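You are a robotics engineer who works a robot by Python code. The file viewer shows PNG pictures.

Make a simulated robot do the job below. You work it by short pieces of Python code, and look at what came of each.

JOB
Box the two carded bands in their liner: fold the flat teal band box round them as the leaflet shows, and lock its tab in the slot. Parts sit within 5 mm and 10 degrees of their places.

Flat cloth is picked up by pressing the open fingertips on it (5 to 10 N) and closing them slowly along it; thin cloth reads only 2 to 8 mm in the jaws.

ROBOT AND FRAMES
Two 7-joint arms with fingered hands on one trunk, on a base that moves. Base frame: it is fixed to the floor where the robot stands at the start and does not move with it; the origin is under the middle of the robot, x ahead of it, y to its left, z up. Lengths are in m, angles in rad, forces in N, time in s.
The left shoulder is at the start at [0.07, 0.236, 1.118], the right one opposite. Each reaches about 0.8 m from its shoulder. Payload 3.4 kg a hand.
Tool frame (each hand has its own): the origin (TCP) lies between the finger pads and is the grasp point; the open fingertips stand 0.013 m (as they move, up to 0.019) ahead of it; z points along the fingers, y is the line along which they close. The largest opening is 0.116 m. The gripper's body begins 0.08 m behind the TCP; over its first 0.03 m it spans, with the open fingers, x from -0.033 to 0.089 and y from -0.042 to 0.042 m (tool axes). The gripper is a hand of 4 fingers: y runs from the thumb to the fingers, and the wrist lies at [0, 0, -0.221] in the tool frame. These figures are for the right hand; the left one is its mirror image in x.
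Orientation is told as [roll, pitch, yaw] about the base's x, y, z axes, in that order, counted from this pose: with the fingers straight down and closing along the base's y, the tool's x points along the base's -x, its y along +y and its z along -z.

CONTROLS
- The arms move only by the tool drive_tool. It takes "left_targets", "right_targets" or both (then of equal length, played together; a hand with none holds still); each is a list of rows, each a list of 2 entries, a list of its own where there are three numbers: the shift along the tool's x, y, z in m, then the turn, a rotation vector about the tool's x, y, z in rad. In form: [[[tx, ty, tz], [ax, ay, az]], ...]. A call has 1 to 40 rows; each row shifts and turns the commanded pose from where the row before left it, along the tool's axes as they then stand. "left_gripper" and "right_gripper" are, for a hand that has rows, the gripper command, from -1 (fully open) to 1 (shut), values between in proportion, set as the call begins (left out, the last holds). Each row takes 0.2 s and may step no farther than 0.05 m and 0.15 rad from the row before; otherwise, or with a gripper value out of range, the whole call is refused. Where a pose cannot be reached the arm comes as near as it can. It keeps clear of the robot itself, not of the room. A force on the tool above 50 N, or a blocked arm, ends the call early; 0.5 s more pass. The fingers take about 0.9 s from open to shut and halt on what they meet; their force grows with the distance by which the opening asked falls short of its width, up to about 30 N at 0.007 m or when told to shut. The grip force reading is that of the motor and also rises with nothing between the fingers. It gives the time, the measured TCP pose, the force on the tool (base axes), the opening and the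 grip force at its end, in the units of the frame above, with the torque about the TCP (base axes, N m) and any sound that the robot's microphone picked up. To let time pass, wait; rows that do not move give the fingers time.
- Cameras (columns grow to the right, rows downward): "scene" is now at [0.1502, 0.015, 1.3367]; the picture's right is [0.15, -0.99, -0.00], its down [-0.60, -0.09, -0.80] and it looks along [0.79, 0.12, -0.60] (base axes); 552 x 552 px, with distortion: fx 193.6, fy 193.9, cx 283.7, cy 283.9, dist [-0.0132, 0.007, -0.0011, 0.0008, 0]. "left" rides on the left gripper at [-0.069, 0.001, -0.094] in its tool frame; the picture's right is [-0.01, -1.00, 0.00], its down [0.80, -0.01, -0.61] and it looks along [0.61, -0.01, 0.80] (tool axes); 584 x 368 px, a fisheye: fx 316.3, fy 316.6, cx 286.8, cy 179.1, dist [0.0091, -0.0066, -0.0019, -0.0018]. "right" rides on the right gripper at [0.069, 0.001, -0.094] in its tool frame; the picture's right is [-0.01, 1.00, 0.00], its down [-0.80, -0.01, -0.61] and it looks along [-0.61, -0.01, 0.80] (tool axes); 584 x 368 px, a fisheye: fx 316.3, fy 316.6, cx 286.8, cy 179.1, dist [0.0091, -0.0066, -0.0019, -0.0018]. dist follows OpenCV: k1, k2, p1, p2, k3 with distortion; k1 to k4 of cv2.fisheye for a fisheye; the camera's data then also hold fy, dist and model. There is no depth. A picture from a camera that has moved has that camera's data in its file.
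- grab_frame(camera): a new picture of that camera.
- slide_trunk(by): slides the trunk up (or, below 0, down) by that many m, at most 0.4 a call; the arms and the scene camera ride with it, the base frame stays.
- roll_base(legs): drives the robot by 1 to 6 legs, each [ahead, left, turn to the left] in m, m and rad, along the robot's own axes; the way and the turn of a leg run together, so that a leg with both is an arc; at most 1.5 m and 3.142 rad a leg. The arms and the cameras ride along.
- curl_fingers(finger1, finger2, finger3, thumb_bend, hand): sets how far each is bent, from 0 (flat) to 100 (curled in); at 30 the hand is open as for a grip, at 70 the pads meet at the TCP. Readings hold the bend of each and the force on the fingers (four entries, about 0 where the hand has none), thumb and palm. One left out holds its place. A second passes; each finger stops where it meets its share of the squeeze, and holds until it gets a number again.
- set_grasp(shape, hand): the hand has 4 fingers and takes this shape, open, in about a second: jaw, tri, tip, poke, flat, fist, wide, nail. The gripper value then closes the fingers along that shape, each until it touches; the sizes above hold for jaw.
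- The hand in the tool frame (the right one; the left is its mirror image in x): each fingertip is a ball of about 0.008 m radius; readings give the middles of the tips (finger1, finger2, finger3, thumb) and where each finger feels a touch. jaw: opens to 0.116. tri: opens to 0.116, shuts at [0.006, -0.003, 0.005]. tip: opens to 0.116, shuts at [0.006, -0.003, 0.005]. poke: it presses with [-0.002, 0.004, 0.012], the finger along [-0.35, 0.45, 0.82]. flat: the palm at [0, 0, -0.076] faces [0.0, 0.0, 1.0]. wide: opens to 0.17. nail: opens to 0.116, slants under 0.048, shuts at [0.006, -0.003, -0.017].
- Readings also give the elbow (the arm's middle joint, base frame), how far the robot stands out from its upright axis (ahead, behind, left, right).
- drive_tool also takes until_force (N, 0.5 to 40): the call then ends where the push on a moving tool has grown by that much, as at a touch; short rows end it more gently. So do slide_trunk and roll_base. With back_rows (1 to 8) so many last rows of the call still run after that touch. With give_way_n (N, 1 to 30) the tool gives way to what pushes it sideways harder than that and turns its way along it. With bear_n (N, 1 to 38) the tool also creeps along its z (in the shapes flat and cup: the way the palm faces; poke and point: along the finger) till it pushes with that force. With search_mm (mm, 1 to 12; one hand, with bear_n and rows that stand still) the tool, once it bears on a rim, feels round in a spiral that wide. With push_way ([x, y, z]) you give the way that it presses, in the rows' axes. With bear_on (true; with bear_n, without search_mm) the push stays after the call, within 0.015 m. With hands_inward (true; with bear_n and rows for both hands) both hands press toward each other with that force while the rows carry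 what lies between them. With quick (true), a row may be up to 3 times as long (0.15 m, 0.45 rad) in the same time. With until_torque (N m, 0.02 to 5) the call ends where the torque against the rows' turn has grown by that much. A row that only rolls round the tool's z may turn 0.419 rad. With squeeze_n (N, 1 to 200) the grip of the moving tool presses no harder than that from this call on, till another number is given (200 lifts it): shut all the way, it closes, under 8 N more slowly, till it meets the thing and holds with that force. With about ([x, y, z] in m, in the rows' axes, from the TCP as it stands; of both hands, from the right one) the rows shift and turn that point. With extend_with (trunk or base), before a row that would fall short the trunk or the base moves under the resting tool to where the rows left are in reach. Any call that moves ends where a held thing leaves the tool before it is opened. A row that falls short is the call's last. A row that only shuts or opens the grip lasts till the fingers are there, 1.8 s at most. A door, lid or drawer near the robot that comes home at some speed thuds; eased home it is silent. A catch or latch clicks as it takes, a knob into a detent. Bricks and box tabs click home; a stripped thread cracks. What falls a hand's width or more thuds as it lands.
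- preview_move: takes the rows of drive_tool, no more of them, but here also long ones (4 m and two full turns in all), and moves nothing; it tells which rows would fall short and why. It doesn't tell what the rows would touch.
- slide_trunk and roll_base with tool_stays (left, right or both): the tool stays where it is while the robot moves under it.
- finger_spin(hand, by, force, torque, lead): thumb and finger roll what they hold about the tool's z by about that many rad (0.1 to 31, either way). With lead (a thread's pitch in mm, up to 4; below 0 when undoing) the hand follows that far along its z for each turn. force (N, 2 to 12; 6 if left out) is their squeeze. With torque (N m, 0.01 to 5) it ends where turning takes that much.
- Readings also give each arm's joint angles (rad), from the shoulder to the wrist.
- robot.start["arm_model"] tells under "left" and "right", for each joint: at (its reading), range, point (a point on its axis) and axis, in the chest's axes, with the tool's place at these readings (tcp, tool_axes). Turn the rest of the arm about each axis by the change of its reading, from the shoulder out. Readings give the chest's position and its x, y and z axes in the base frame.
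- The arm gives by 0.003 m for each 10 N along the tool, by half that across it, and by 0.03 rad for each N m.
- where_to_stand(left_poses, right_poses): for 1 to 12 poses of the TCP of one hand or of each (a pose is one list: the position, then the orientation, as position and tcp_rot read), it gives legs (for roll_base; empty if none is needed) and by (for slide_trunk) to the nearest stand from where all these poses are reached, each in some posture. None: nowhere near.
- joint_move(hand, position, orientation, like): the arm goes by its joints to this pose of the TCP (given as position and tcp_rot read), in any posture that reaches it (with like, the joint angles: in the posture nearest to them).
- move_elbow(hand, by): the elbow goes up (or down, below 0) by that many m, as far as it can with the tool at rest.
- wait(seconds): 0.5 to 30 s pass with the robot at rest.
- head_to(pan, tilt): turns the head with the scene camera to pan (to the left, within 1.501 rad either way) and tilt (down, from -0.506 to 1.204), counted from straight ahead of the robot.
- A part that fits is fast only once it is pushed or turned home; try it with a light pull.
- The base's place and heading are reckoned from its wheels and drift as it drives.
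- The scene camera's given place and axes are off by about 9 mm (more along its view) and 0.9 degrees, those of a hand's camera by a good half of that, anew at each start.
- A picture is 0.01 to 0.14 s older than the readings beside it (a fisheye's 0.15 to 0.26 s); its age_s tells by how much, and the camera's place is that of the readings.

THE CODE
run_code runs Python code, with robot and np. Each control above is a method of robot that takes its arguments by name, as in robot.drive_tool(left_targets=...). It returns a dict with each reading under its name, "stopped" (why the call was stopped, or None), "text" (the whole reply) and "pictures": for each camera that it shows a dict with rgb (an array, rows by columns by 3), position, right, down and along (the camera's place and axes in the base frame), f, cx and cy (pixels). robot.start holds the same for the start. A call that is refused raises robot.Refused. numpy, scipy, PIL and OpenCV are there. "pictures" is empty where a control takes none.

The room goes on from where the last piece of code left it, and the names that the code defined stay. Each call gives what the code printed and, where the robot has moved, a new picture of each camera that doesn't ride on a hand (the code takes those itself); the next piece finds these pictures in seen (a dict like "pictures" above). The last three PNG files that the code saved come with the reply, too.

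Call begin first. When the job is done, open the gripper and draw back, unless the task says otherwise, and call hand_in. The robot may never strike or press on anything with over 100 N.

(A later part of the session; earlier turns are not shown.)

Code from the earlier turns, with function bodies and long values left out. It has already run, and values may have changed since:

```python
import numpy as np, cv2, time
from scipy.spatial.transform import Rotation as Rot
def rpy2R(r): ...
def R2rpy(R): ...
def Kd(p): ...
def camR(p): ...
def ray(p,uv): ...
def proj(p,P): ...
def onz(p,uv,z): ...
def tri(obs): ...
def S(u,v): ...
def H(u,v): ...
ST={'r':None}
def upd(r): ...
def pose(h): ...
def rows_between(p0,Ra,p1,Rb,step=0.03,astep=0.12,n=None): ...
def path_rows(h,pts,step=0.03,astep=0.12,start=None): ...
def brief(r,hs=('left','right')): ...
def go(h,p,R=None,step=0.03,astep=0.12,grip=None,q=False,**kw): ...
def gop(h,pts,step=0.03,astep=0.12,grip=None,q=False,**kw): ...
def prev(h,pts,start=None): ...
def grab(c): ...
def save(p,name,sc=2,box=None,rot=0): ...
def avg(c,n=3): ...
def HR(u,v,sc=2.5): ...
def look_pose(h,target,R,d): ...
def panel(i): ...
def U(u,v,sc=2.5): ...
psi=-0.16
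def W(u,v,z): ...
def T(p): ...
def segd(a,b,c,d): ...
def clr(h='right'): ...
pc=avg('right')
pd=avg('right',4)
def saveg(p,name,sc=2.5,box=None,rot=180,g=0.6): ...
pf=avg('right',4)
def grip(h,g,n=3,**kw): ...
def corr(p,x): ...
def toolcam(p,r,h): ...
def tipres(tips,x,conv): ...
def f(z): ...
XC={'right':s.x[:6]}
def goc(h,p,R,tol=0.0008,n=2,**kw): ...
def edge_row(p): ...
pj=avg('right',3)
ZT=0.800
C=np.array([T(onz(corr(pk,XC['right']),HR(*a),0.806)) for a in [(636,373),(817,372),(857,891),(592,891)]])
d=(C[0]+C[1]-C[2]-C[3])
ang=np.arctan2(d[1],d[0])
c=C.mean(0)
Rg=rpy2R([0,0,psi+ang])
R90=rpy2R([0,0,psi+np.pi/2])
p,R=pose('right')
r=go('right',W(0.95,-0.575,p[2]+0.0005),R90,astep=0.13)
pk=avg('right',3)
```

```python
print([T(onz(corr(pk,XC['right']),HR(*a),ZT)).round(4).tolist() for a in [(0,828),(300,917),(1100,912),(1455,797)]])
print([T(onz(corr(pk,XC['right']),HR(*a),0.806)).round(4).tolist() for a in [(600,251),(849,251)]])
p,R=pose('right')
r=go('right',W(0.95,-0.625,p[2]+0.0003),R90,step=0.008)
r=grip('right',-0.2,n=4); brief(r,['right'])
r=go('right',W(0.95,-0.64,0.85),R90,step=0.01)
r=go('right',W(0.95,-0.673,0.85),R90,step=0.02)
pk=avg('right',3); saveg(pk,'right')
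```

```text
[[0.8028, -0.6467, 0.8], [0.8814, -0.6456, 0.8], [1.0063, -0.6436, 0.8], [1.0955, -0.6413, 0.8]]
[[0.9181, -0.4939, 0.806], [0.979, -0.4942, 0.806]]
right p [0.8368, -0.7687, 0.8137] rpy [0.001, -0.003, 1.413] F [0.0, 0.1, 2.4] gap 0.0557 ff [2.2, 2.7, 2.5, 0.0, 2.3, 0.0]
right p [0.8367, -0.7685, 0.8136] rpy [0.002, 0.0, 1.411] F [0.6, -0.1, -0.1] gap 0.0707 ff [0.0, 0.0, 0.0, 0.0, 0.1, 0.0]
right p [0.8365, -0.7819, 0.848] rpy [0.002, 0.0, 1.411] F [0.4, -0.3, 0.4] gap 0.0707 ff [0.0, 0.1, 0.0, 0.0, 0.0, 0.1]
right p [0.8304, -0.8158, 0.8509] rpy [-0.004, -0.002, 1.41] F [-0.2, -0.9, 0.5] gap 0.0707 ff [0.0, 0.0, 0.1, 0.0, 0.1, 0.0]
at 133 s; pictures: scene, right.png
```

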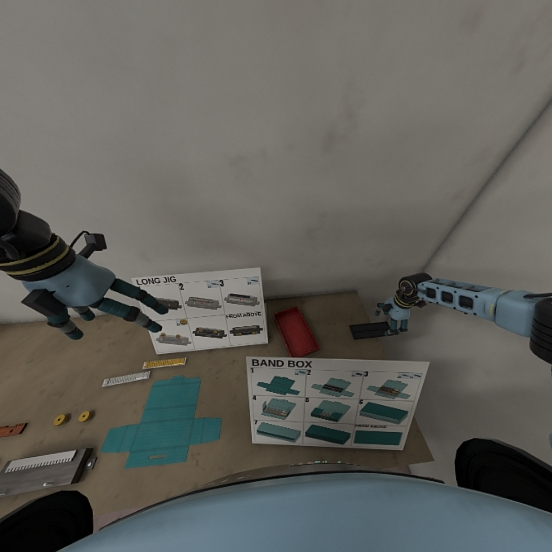

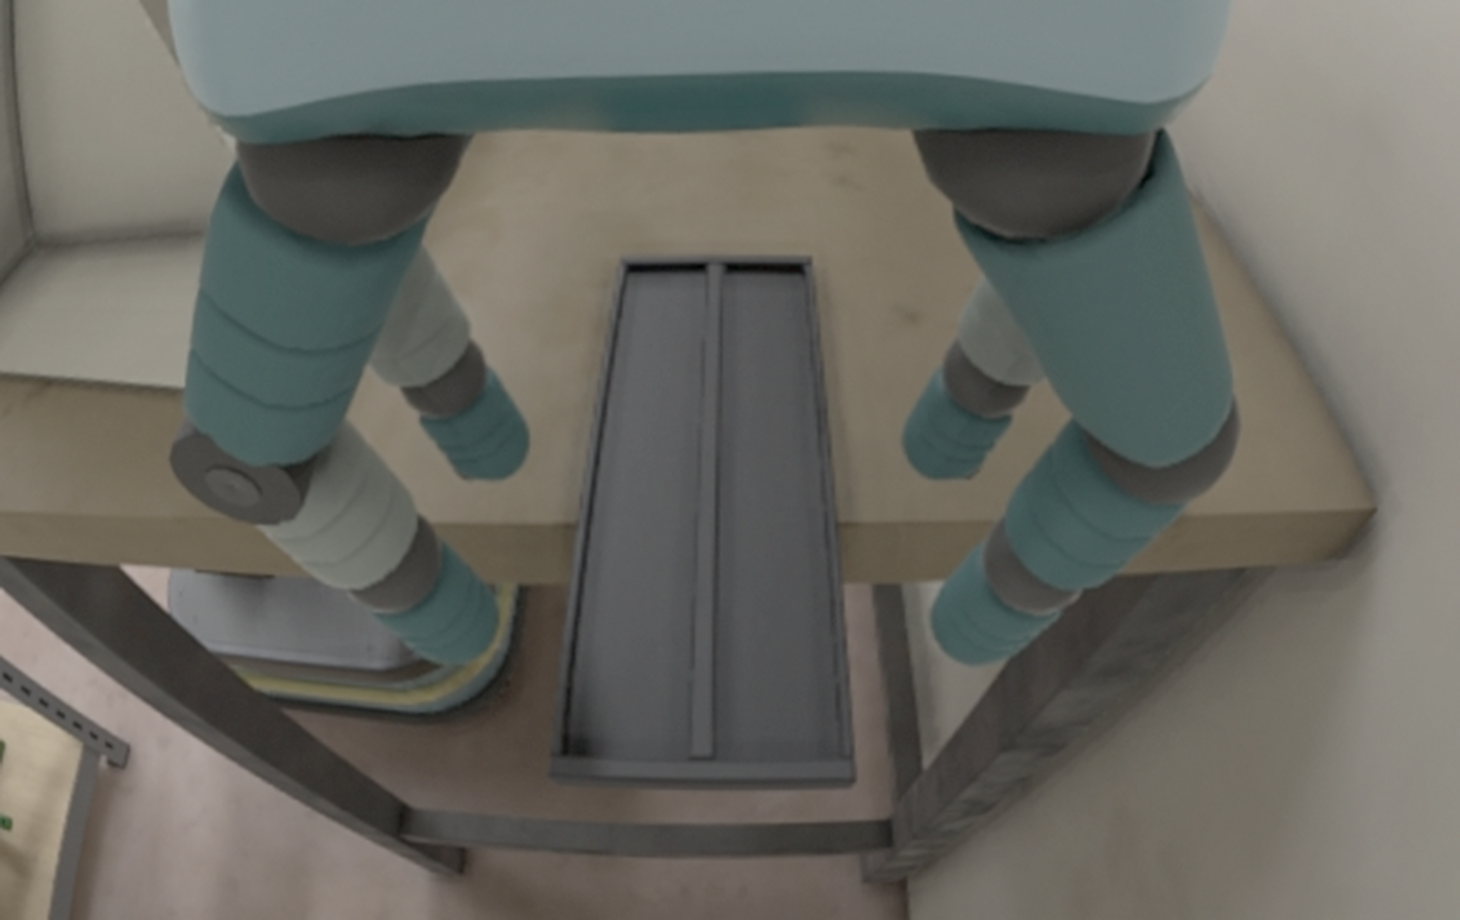

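```python
src3=r'''
CMD={}
def sync(h,k=1.0):
    p,R=pose(h)
    if h not in CMD or k>=1: CMD[h]=(p,R); return
    pc_,Rc=CMD[h]
    CMD[h]=(pc_+k*(p-pc_),Rc@Rot.from_rotvec(k*Rot.from_matrix(Rc.T@R).as_rotvec()).as_matrix())
def cmd(h):
    if h not in CMD: sync(h)
    p,R=pose(h)
    if np.linalg.norm(p-CMD[h][0])>0.008 or np.linalg.norm(Rot.from_matrix(R.T@CMD[h][1]).as_rotvec())>0.04: sync(h)
    return CMD[h]
def apply_rows(p,R,rows):
    for t,a in rows:
        p=p+R@np.array(t); R=R@Rot.from_rotvec(a).as_matrix()
    return p,R
def drive(rowsd,grips=None,**kw):
    a={h+'_targets':rowsd[h] for h in rowsd}
    for h in (grips or {}): 
        if grips[h] is not None: a[h+'_gripper']=grips[h]
    st={h:cmd(h) for h in rowsd}
    r=upd(robot.drive_tool(**a,**kw))
    for h in rowsd:
        CMD[h]=apply_rows(*st[h],rowsd[h])
        if r['stopped'] or 'bear_n' in kw or 'give_way_n' in kw: sync(h)
        elif np.linalg.norm(r[h+'_contact_force'])<1.8: sync(h,0.3)
    return r
def brief(r,hs=('left','right')):
    if r.get('stopped'): print('STOPPED:',r['stopped'][:90])
    for h in hs:
        rp=list(r[h+'_tcp_rot'])
        print(h,'uvz',np.round(T(np.array(r[h+'_position'])),4).tolist(),'rpy',rp,'F',r.get(h+'_mean force',r[h+'_contact_force']),'gap',r[h+'_finger_gap'],'ff',r[h+'_finger forces'])
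    for l in r['text'].split('\n'):
        if any(w in l.lower() for w in ['sound','heard','click','thud','crack','short']): print('  >>',l)
def gop(h,pts,step=0.03,astep=0.12,grip=None,q=False,**kw):
    rows=path_rows(h,pts,step,astep,cmd(h))
    while rows:
        r=drive({h:rows[:40]},{h:grip},**kw); rows=rows[40:]
        if r['stopped']: break
    if not q or r['stopped']: brief(r,(h,))
    return r
def grip(h,g,n=3,**kw):
    return drive({h:[[[0,0,0],[0,0,0]]]*n},{h:g},**kw)
def tipsW(h,r=None):
    r=r or ST['r']; p=np.array(r[h+'_position']);R=rpy2R(r[h+'_tcp_rot'])
    return np.array([T(p+R@np.array(t)) for t in r[h+'_fingertips']])
def touchW(h,r=None):
    r=r or ST['r']; p=np.array(r[h+'_position']);R=rpy2R(r[h+'_tcp_rot'])
    return [None if t is None else T(p+R@np.array(t)).round(4).tolist() for t in r.get(h+'_touch',[])]
def gg(gap): return 1-2*gap/0.116
'''
open('h3.py','w').write(src3); exec(src3)
print([T(onz(corr(pk,XC['right']),HR(*a),ZT)).round(4).tolist() for a in [(470,524),(570,524),(850,522),(1300,512)]])
C=np.array([T(onz(corr(pk,XC['right']),HR(*a),0.806)) for a in [(620,258),(811,257),(855,777),(551,774)]]); print(C.round(4),C.mean(0))
r=go('right',W(0.949,-0.677,0.825),R90,step=0.01,grip=-0.3)
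r=go('right',W(0.949,-0.677,0.8083),R90,step=0.003,until_force=2.5); print(tipsW('right').round(4))
pk=avg('right',3); saveg(pk,'right')
```

```text
[[0.8886, -0.6435, 0.8], [0.9142, -0.6432, 0.8], [0.9822, -0.6428, 0.8], [1.1205, -0.6428, 0.8]]
[[ 0.9186 -0.5462  0.806 ]
 [ 0.9793 -0.5458  0.806 ]
 [ 0.977  -0.7074  0.806 ]
 [ 0.9173 -0.7069  0.806 ]] [ 0.9480319  -0.62657241  0.806     ]
right uvz [0.9497, -0.6782, 0.8263] rpy [-0.002, -0.002, 1.41] F [-0.4, -0.2, 0.0] gap 0.0765 ff [0.0, 0.0, 0.1, 0.0, 0.0, 0.0]
right uvz [0.9491, -0.6777, 0.8103] rpy [-0.001, -0.002, 1.411] F [-0.1, 0.1, -0.4] gap 0.0765 ff [0.1, 0.0, 0.0, 0.1, 0.0, 0.0]
[[ 0.9045 -0.6965  0.8048]
 [ 0.9046 -0.6583  0.8053]
 [ 0.9942 -0.6592  0.8061]
 [ 0.9953 -0.6969  0.8042]]
at 136 s; pictures: scene, right.png
```

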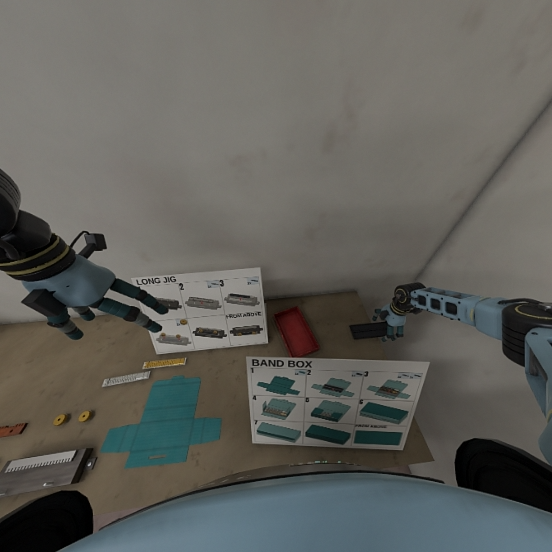

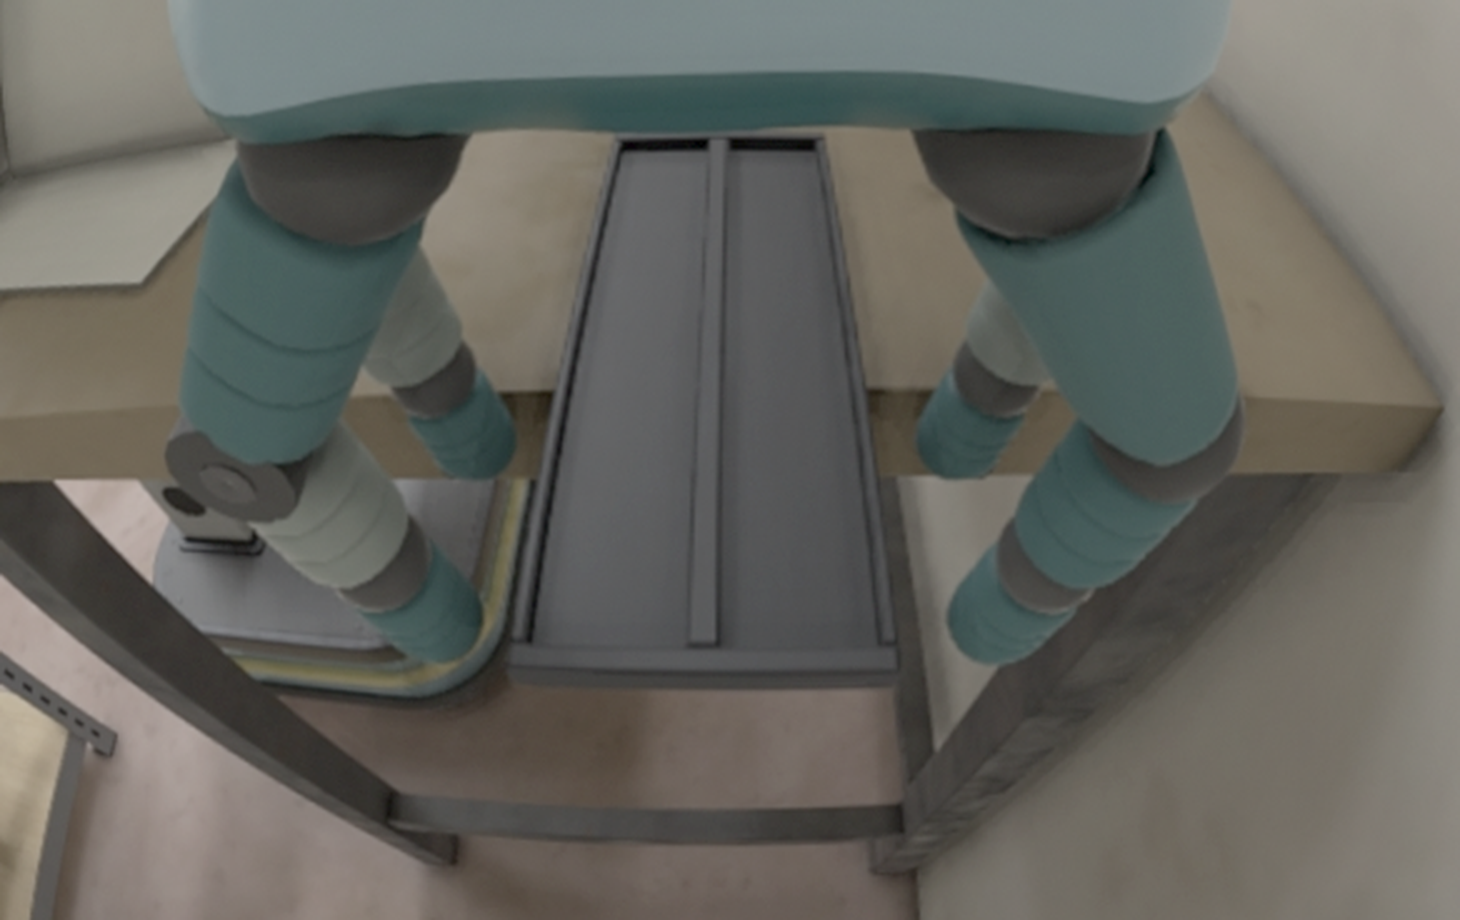

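```python
r=go('right',W(0.9475,-0.673,0.8070),R90,step=0.002,until_force=2.5); print(tipsW('right').round(4))
r=grip('right',gg(0.064),n=3,squeeze_n=6); brief(r,['right'])
r=grip('right',1,n=5,squeeze_n=6); brief(r,['right']); print(r['right_fingertips'],r.get('right_touch'))
pk=avg('right',3); saveg(pk,'right')
```

```text
right uvz [0.949, -0.6746, 0.8078] rpy [-0.003, -0.002, 1.411] F [-0.3, 0.4, 0.0] gap 0.0765 ff [0.0, 0.0, 0.0, 0.1, 0.0, 0.1]
[[ 0.9044 -0.6934  0.8022]
 [ 0.9045 -0.6552  0.8027]
 [ 0.9941 -0.6561  0.8037]
 [ 0.9952 -0.6938  0.8018]]
right uvz [0.9495, -0.6729, 0.8068] rpy [-0.003, -0.002, 1.411] F [-0.03, -0.06, 0.12] gap 0.0642 ff [0.0, 0.0, 0.0, 0.0, 0.0, 0.0]
right uvz [0.9496, -0.673, 0.8067] rpy [-0.001, -0.002, 1.411] F [-0.07, 0.05, -0.13] gap 0.0555 ff [5.1, 5.1, 5.0, 0.0, 5.2, 0.0]
[[0.0197, 0.0363, 0.0041], [-0.0193, 0.0366, 0.0047], [-0.0198, -0.0354, 0.0038], [0.0189, -0.0352, 0.0041]] [[0.0188, 0.031, 0.004], [-0.0192, 0.0304, 0.004], [-0.0188, -0.0292, 0.0041], [0.0193, -0.029, 0.0037]]
at 139 s; pictures: scene, right.png
```

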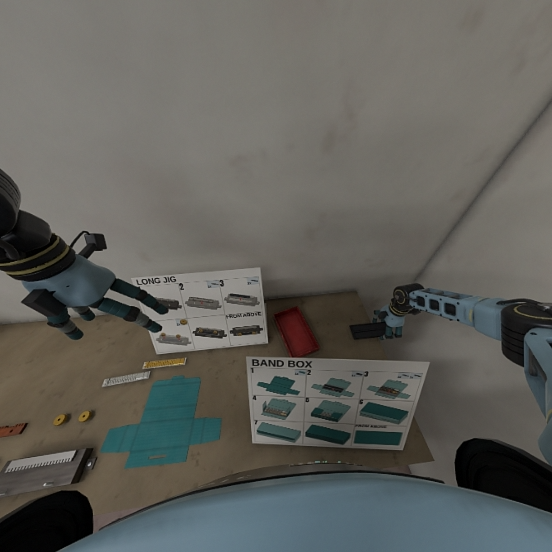

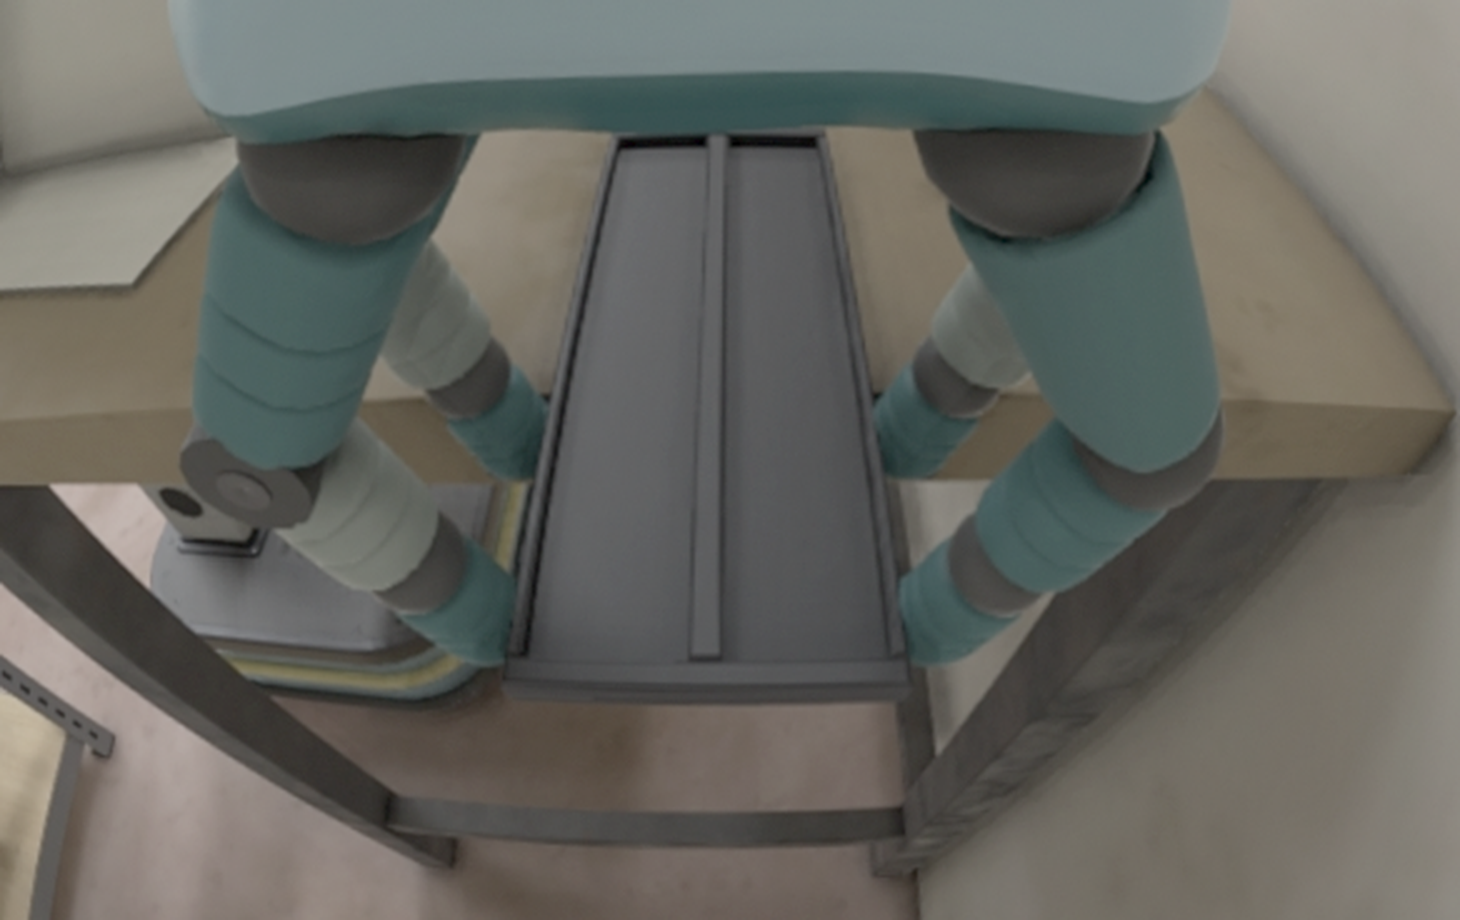

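```python
def lin_sig(p):
    g=p['rgb'].astype(float).mean(2)[::-1,::-1]
    col=g[50:70,255:278].mean(1); w=np.clip(np.percentile(col,70)-col,0,None)**2
    col2=g[255:270,230:265].mean(1)
    return round(50+(w*np.arange(20)).sum()/w.sum(),2)
print(lin_sig(pk))
r=gop('right',[(W(0.949,-0.672,0.820),R90)],step=0.004)
r=gop('right',[(W(0.949,-0.60,0.820),R90)],step=0.01); print(r.get('right_touch'),lin_sig(avg('right',2)))
for i in range(2):
    rows=[[[0,0.006,0],[0,0,0]]]*5+[[[0,-0.006,0],[0,0,0]]]*5+[[[0,0,-0.003],[0,0,0]]]*3+[[[0,0,0.003],[0,0,0]]]*3+[[[0.004,0,0],[0,0,0]]]*3+[[[-0.004,0,0],[0,0,0]]]*3
    r=drive({'right':rows}); print(r['t'],r['stopped'],r['right_finger forces'],r.get('right_touch'),lin_sig(avg('right',2)))
pk=avg('right',3); saveg(pk,'right')
```

```text
55.72
right uvz [0.9478, -0.6717, 0.8219] rpy [0.006, -0.001, 1.41] F [0.0, 0.1, -1.3] gap 0.0555 ff [5.0, 5.0, 5.0, 0.0, 5.3, 0.0]
right uvz [0.9483, -0.6018, 0.8205] rpy [0.006, 0.001, 1.41] F [-0.1, -0.1, -1.1] gap 0.0555 ff [4.9, 5.1, 4.9, 0.0, 5.1, 0.0]
[[0.0188, 0.0309, 0.0041], [-0.019, 0.0312, 0.0059], [-0.0188, -0.0295, 0.0038], [0.0191, -0.0286, 0.0047]] 57.16
147.7 None [5.0, 5.1, 4.9, 0.0, 5.3, 0.0] [[0.0187, 0.0307, 0.0042], [-0.0187, 0.0315, 0.0056], [-0.0192, -0.0287, 0.0038], [0.019, -0.0293, 0.004]] 57.4
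152.6 None [5.0, 5.1, 5.0, 0.0, 5.2, 0.0] [[0.019, 0.0311, 0.004], [-0.0193, 0.0315, 0.0046], [-0.0195, -0.0284, 0.0044], [0.0191, -0.0292, 0.0043]] 57.55
at 153 s; pictures: scene, right.png
```

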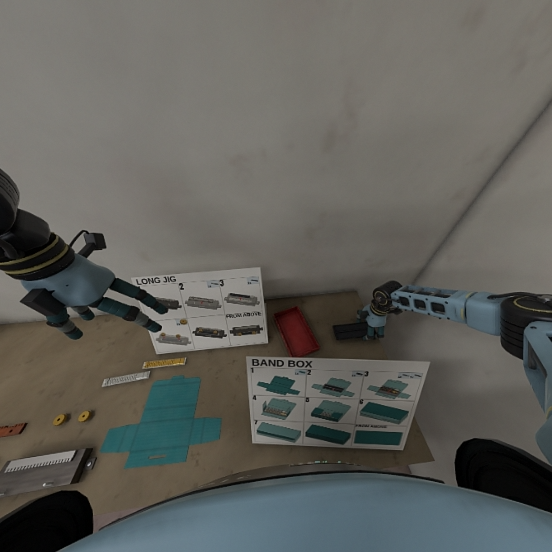

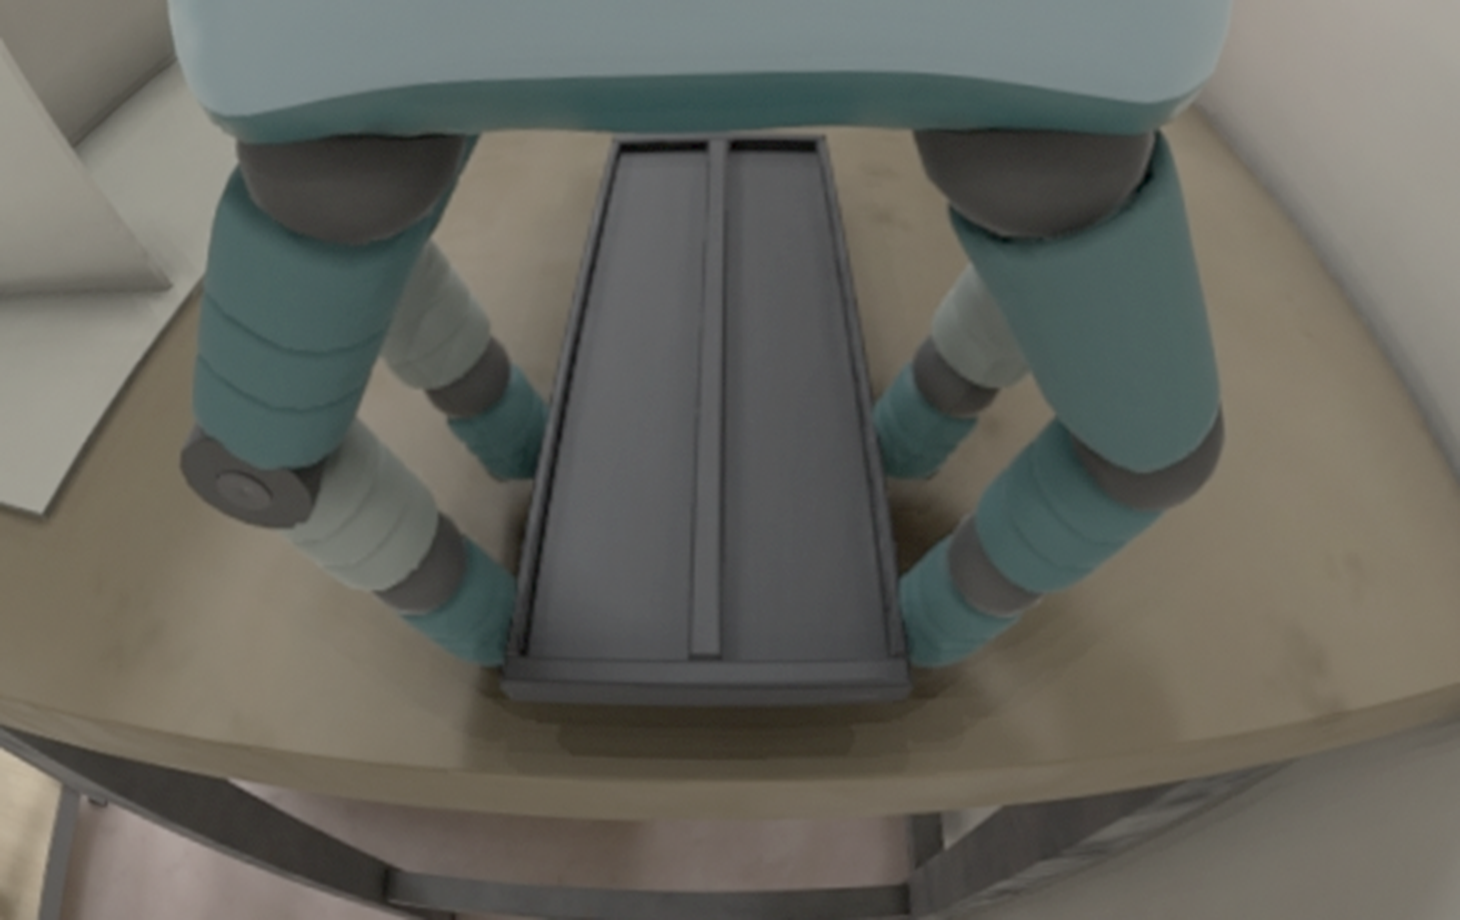

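```python
r=gop('right',[(W(0.95,-0.56,0.87),R90),(W(0.95,-0.53,1.17),R90)],step=0.025); clr()
if not r['stopped']:
    r=upd(robot.roll_base(legs=[[-0.125,0.35,0.012]])); brief(r); print(r['robot x, y, heading'],T(np.array(r['robot x, y, heading'])))
    CMD.clear()
    pk=avg('right',2); print(lin_sig(pk),r.get('right_touch')); saveg(pk,'right')
```

```text
right uvz [0.9514, -0.5281, 1.1712] rpy [0.0, -0.001, 1.41] F [0.3, 0.0, -0.7] gap 0.0554 ff [5.0, 4.9, 4.9, 0.0, 5.0, 0.0]
elbow [ 0.699 -0.698  1.352] wrist [ 0.951 -0.528  1.392] forearm-leaflet 0.292 hand 0.231
left uvz [0.6899, 0.3793, 1.2193] rpy [-0.004, 0.002, -0.157] F [0.3, 0.0, -0.4] gap 0.1158 ff [0.0, 0.0, 0.1, 0.0, 0.0, 0.1]
right uvz [0.8286, -0.1761, 1.1708] rpy [0.001, 0.001, 1.422] F [-0.4, 1.4, -0.1] gap 0.0554 ff [5.0, 4.9, 4.9, 0.0, 4.9, 0.0]
[0.3613, 0.0533, -0.157] [ 0.34819356  0.11018088 -0.157     ]
57.98 [[0.0192, 0.031, 0.004], [-0.019, 0.0305, 0.0047], [-0.0198, -0.0286, 0.0044], [0.0194, -0.0285, 0.004]]
at 159 s; pictures: scene, right.png
```

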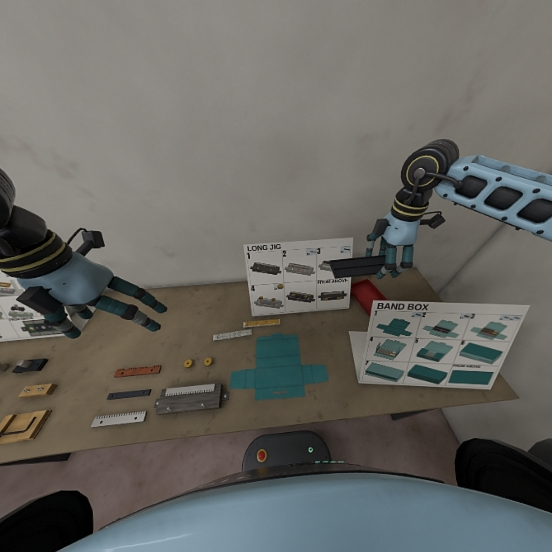

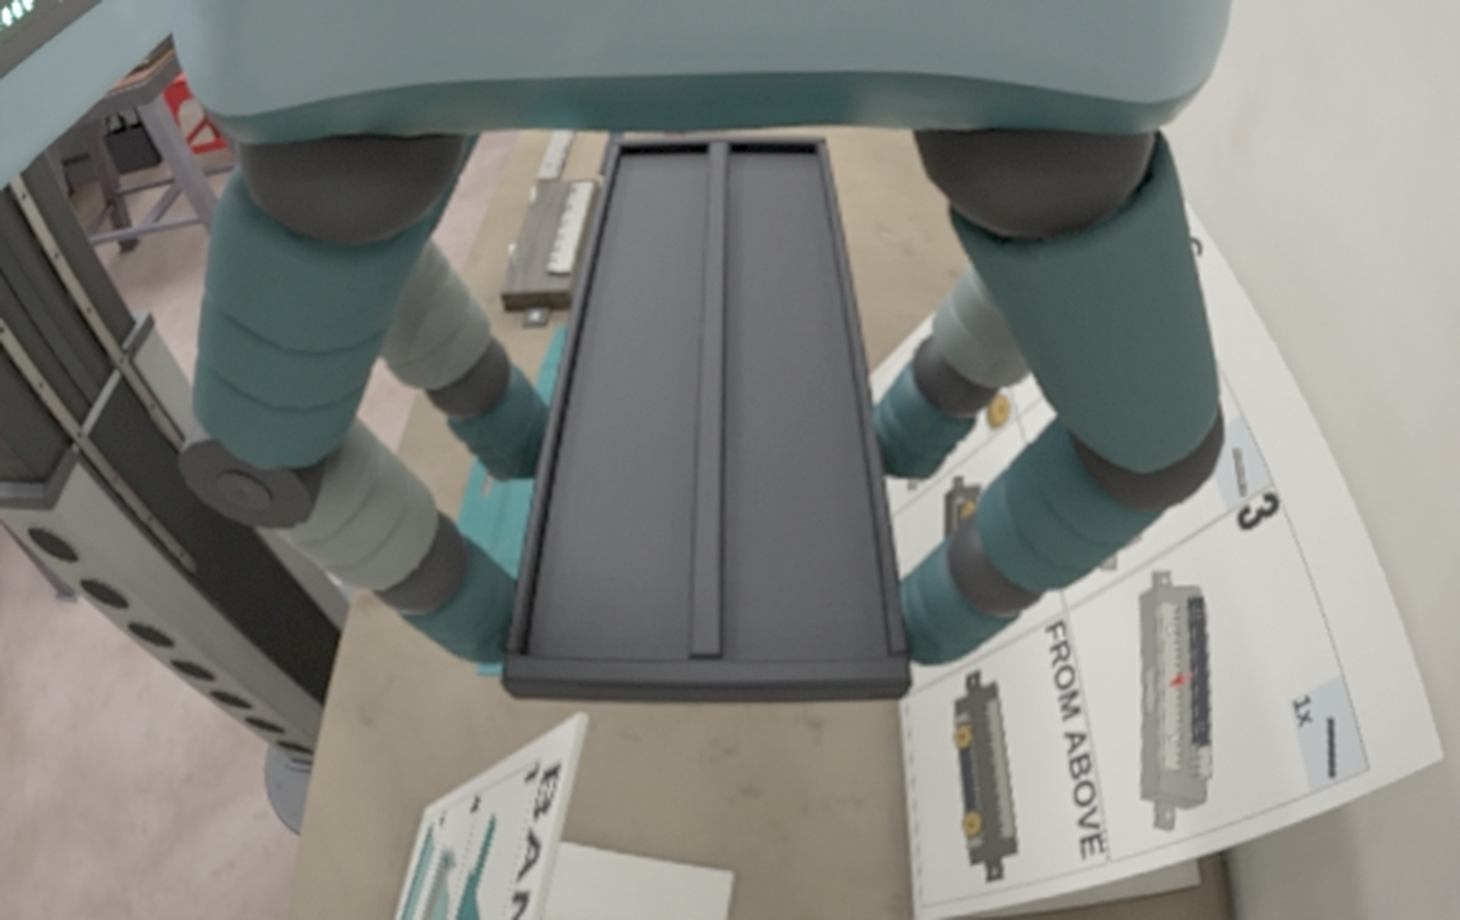

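```python
r=gop('right',[(W(0.72,0.04,1.15),R90),(W(0.69,0.05,0.86),R90)],step=0.025); clr()
pk=avg('right',3); print(lin_sig(pk)); saveg(pk,'right')
r=upd(robot.set_grasp(shape='wide',hand='left'))
r=gop('left',[(W(0.68,0.33,1.1),R90),(W(0.69,0.26,0.95),R90)],step=0.03,astep=0.14)
pl=avg('left',3); saveg(pl,'left',g=0.8)
```

```text
right uvz [0.693, 0.0498, 0.8577] rpy [-0.003, -0.001, 1.412] F [-0.2, -0.4, -1.2] gap 0.0551 ff [4.9, 4.9, 5.0, 0.1, 4.9, 0.1]
elbow [ 0.673 -0.215  1.233] wrist [0.692 0.05  1.079] forearm-leaflet 0.162 hand 0.254
58.92
left uvz [0.6894, 0.2595, 0.9496] rpy [0.002, -0.001, 1.406] F [0.3, -0.2, -0.2] gap 0.169 ff [0.0, 0.0, 0.1, 0.0, 0.0, 0.1]
at 171 s; pictures: scene, right.png, left.png
```

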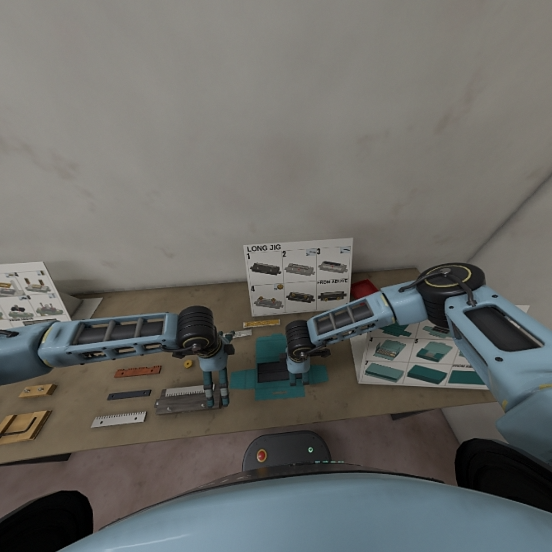

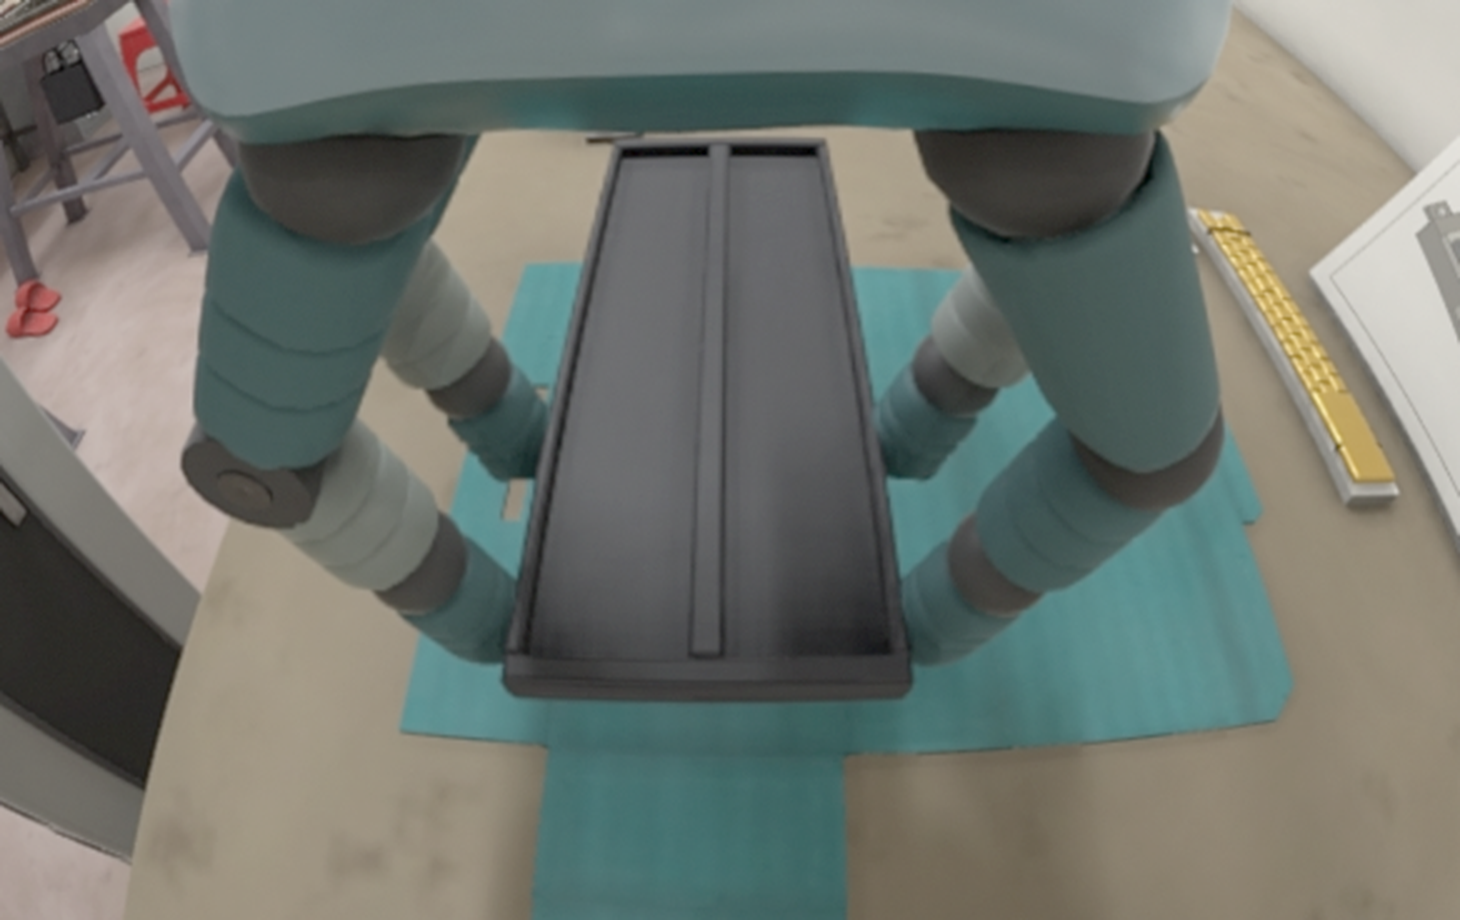

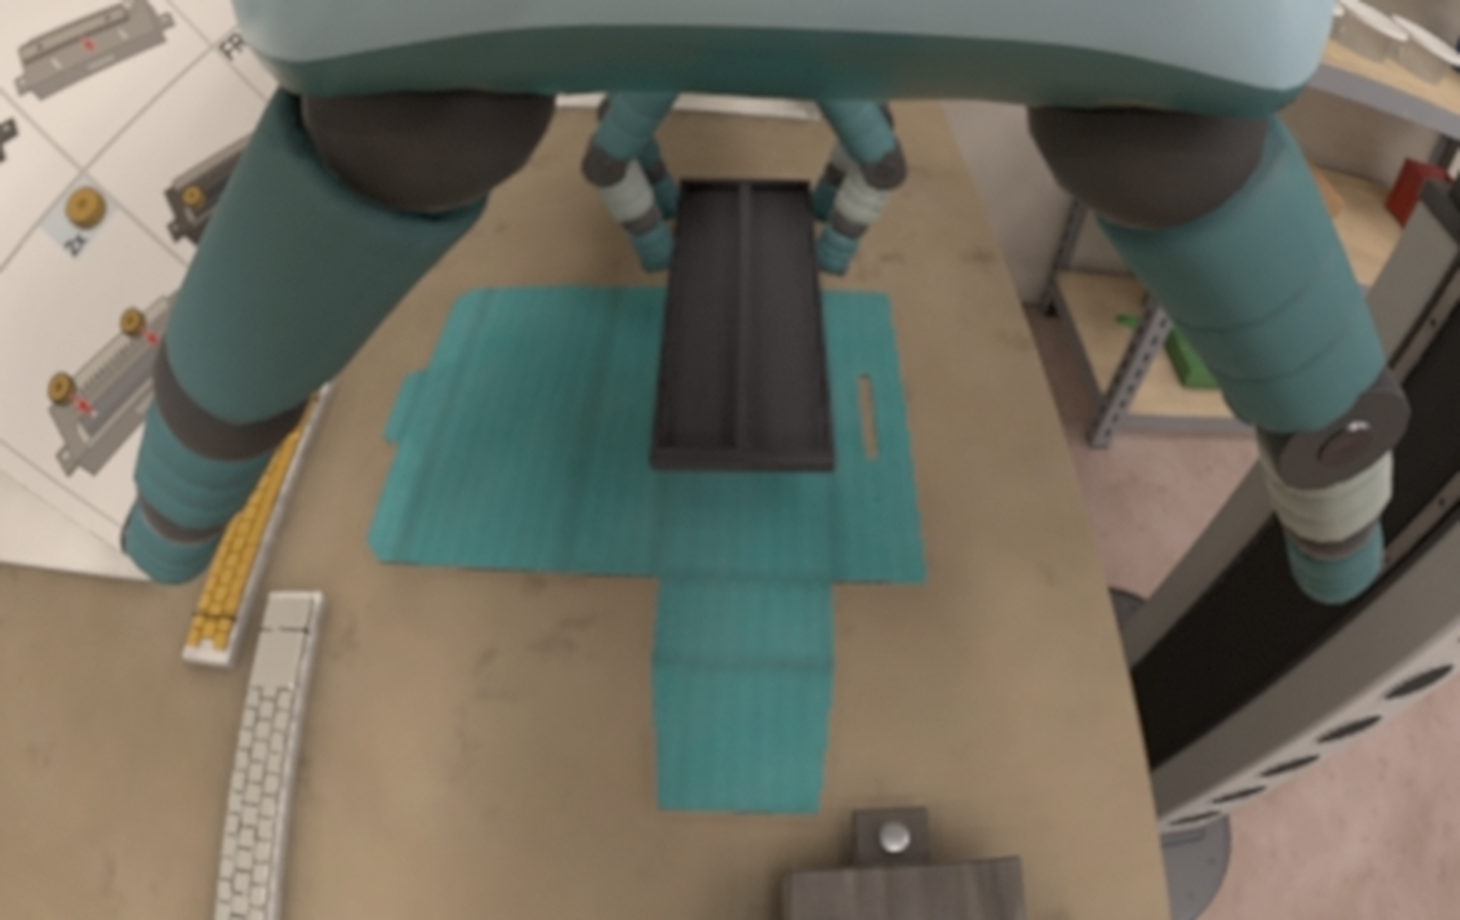

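```python
q=corr(pk,XC['right'])
B={n:T(onz(q,HR(*a),0.801)) for n,a in dict(fr=(547,744),br=(846,755),wfr=(401,732),wfl=(525,264),lidr=(1275,720),l2=(855,268),l3=(960,271)).items()}
for n in B: print(n,B[n].round(4))
p,R=pose('right'); ztop=p[2]-0.0005
Lq=[T(onz(q,HR(*a),z)) for a,z in [((503,678),ztop),((912,679),ztop),((826,141),ztop-0.003),((614,141),ztop-0.003)]]
print(np.round(Lq,4),np.mean(Lq,0), T(p))
ql=pl
for n,a in dict(fl=(832,580),bl=(660,575),wfl=(926,582),wfr=(888,294),lidl=(381,562)).items(): print('L',n,T(onz(ql,HR(*a),0.801)).round(4))
```

```text
fr [0.6539 0.0264 0.801 ]
br [0.7183 0.0241 0.801 ]
wfr [0.6193 0.0269 0.801 ]
wfl [0.6233 0.192  0.801 ]
lidr [0.8305 0.0212 0.801 ]
l2 [0.7371 0.1882 0.801 ]
l3 [0.7746 0.1888 0.801 ]
[[0.6594 0.0185 0.8572]
 [0.7204 0.0184 0.8572]
 [0.7219 0.1802 0.8542]
 [0.6607 0.1803 0.8542]] [0.69058003 0.0993423  0.8557    ] [0.69318866 0.04936814 0.8577    ]
L fl [0.6564 0.1898 0.801 ]
L bl [0.7175 0.188  0.801 ]
L wfl [0.6224 0.1911 0.801 ]
L wfr [0.6181 0.0332 0.801 ]
L lidl [0.8262 0.1858 0.801 ]
at 171 s; pictures: none, as the robot has not moved
```

```python
Rp=rpy2R([0,0,1.396])
r=gop('right',[(W(0.6895,0.0575,0.83),Rp),(W(0.6895,0.0575,0.8165),Rp)],step=0.006)
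pk=avg('right',3); print(lin_sig(pk)); saveg(pk,'right')
pl=avg('left',3); saveg(pl,'left',sc=4,box=(140,90,440,330),g=0.8)
```

```text
right uvz [0.6911, 0.0587, 0.8163] rpy [0.0, 0.0, 1.395] F [0.1, 0.5, -0.1] gap 0.0551 ff [4.9, 4.9, 4.8, 0.1, 4.9, 0.1]
59.63
at 173 s; pictures: scene, right.png, left.png
```

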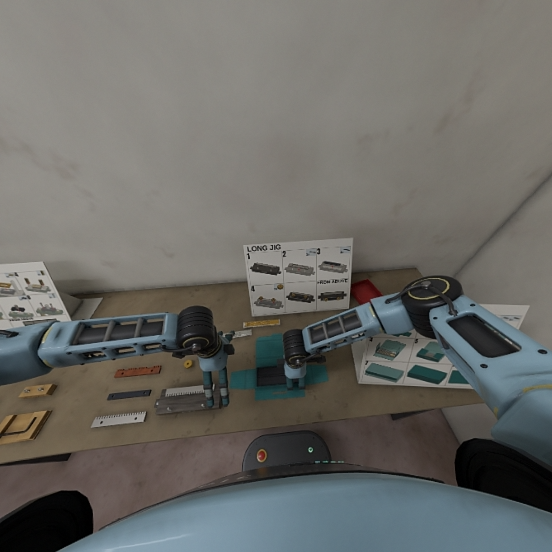

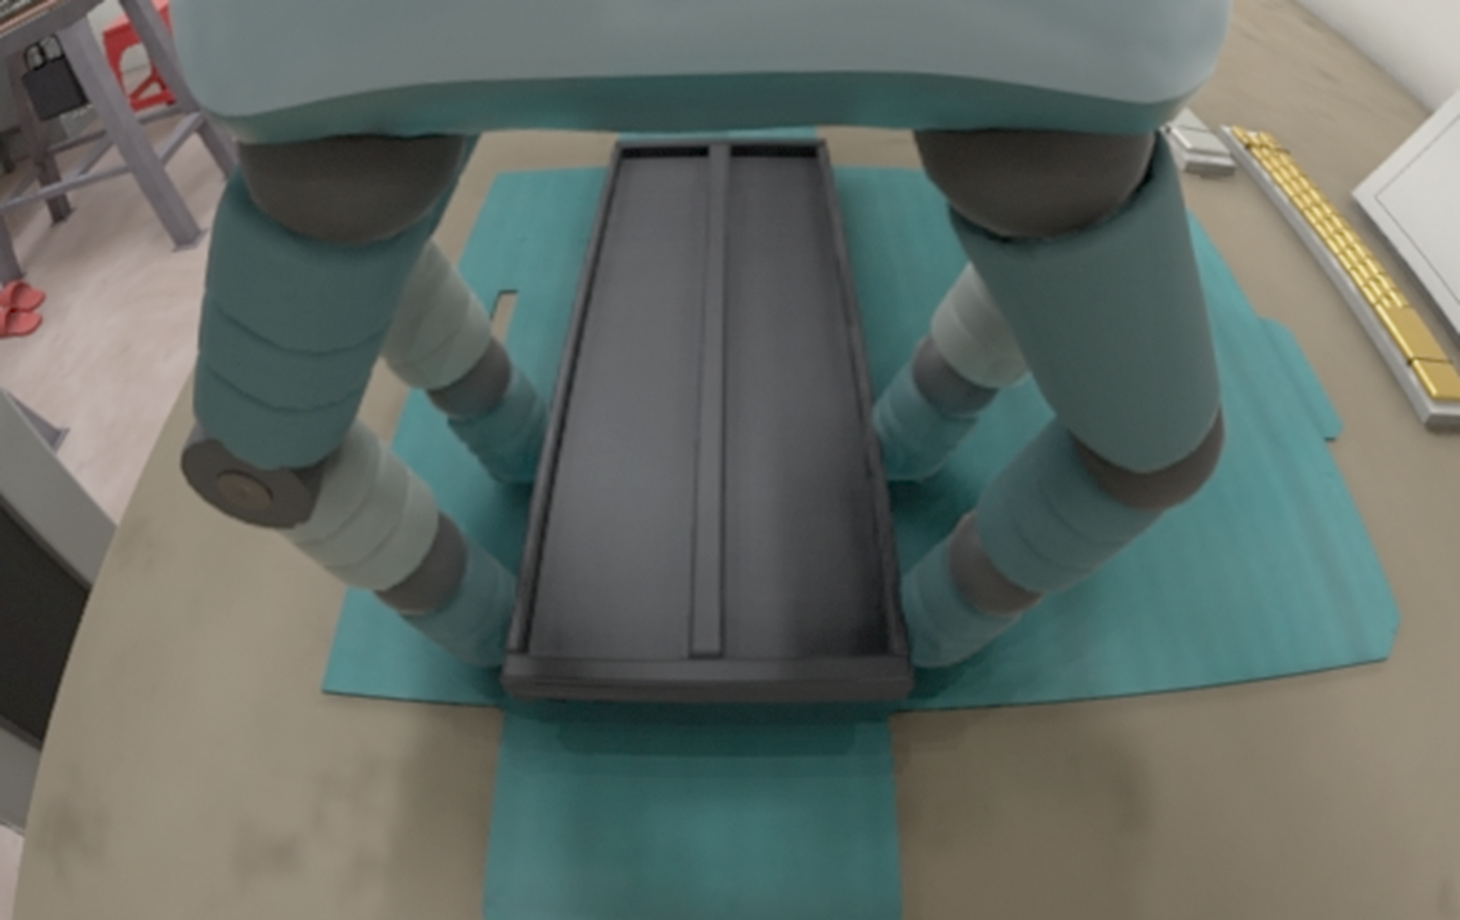

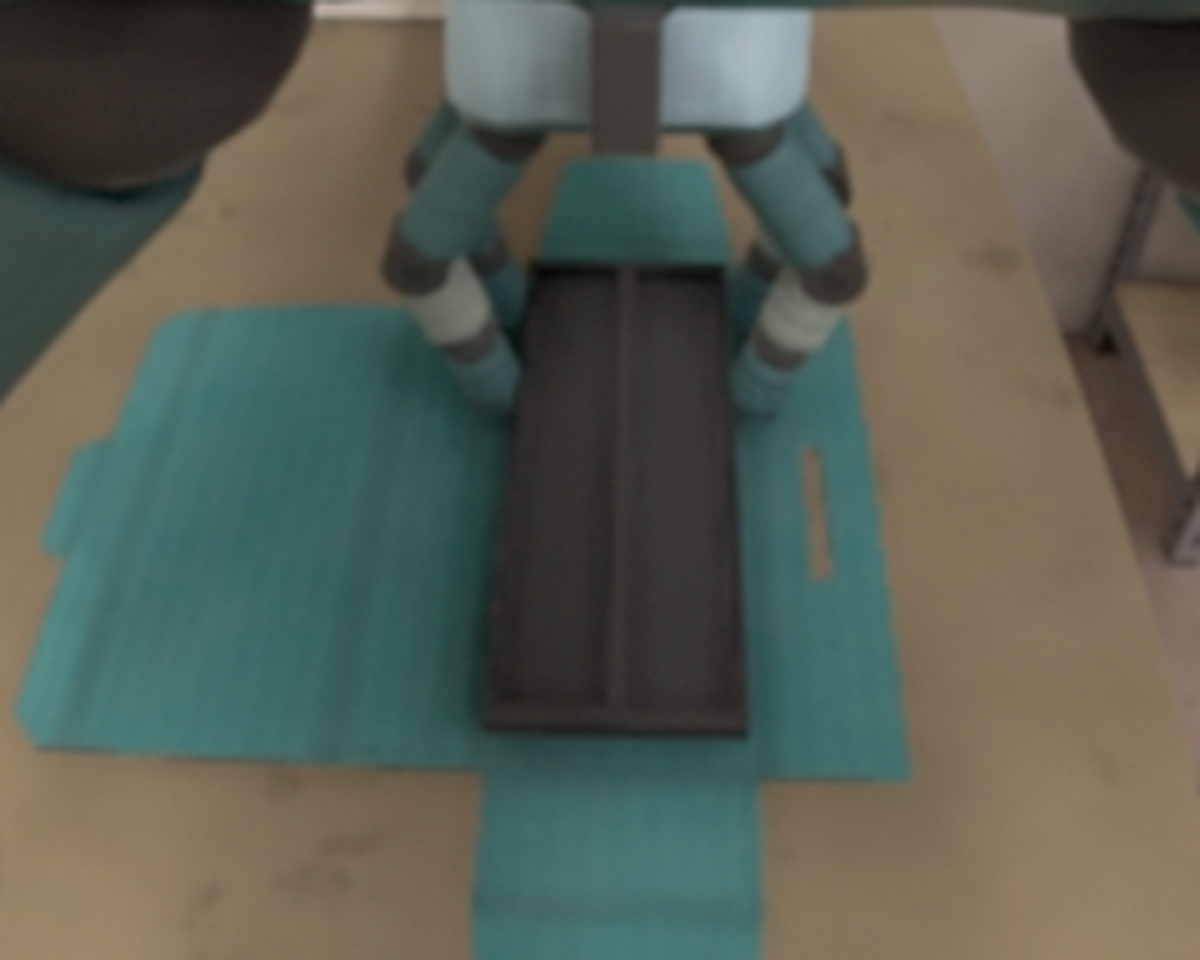

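```python
def HC(u,v,sc,box): # rotated crop -> raw px
    w=box[2]-box[0];h=box[3]-box[1]
    return (box[0]+w-1-((u+.5)/sc-.5), box[1]+h-1-((v+.5)/sc-.5))
q=corr(pk,XC['right'])
print('R liner end',T(onz(q,HR(707,700),0.8095)).round(4),'crease',T(onz(q,HR(503,708),0.801)).round(4),T(onz(q,HR(890,713),0.801)).round(4))
bx=(140,90,440,330)
print('L liner end',T(onz(pl,HC(615,737,4,bx),0.806)).round(4),'crease',T(onz(pl,HC(482,771,4,bx),0.801)).round(4),T(onz(pl,HC(762,778,4,bx),0.801)).round(4))
```

```text
R liner end [0.6882 0.0255 0.8095] crease [0.654 0.027 0.801] [0.718  0.0252 0.801 ]
L liner end [0.6879 0.1835 0.806 ] crease [0.7173 0.1895 0.801 ] [0.6554 0.191  0.801 ]
at 173 s; pictures: none, as the robot has not moved
```

```python
pc_,Rc=cmd('right'); t=T(pc_)
r=go('right',W(t[0]-0.0018,t[1]+0.003,t[2]),Rc,step=0.001)
r=go('right',W(t[0]-0.0018,t[1]+0.003,0.810),Rc,step=0.001,until_force=2)
r=grip('right',gg(0.0575),n=3); brief(r,['right'])
r=grip('right',gg(0.066),n=3); brief(r,['right'])
p,R=pose('right')
r=go('right',p+[0,0,0.03],R,step=0.006)
r=go('right',W(0.69,0.04,0.90),R90,grip=-1)
pk=avg('right',3); saveg(pk,'right',g=0.8)
pl=avg('left',3); saveg(pl,'left',sc=4,box=(140,90,440,330),g=0.8)
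```

```text
right uvz [0.6896, 0.0613, 0.8158] rpy [0.0, 0.0, 1.395] F [-0.2, -0.1, -0.1] gap 0.0551 ff [4.9, 4.9, 4.7, 0.0, 4.8, 0.1]
STOPPED: stopped in row 4 (right hand): the force on the tool changed by as much as was asked; the 
right uvz [0.6894, 0.059, 0.8144] rpy [0.002, 0.0, 1.395] F [0.2, 0.1, 0.6] gap 0.0551 ff [4.7, 5.3, 5.0, 0.1, 5.2, 0.0]
right uvz [0.69, 0.0609, 0.8144] rpy [0.002, 0.0, 1.395] F [0.41, -0.18, 0.13] gap 0.0577 ff [0.5, 1.3, 0.7, 0.0, 0.6, 0.0]
right uvz [0.6898, 0.061, 0.8143] rpy [0.0, 0.0, 1.395] F [0.24, 0.12, 0.21] gap 0.0657 ff [0.1, 0.0, 0.0, 0.0, 0.0, 0.0]
right uvz [0.6887, 0.0616, 0.8455] rpy [0.0, 0.0, 1.395] F [1.0, -0.3, -0.3] gap 0.0657 ff [0.0, 0.1, 0.0, 0.1, 0.1, 0.0]
right uvz [0.6909, 0.0404, 0.902] rpy [0.0, -0.004, 1.413] F [0.2, 0.7, -0.1] gap 0.116 ff [0.0, 0.0, 0.0, 0.1, 0.0, 0.1]
at 180 s; pictures: scene, right.png, left.png
```

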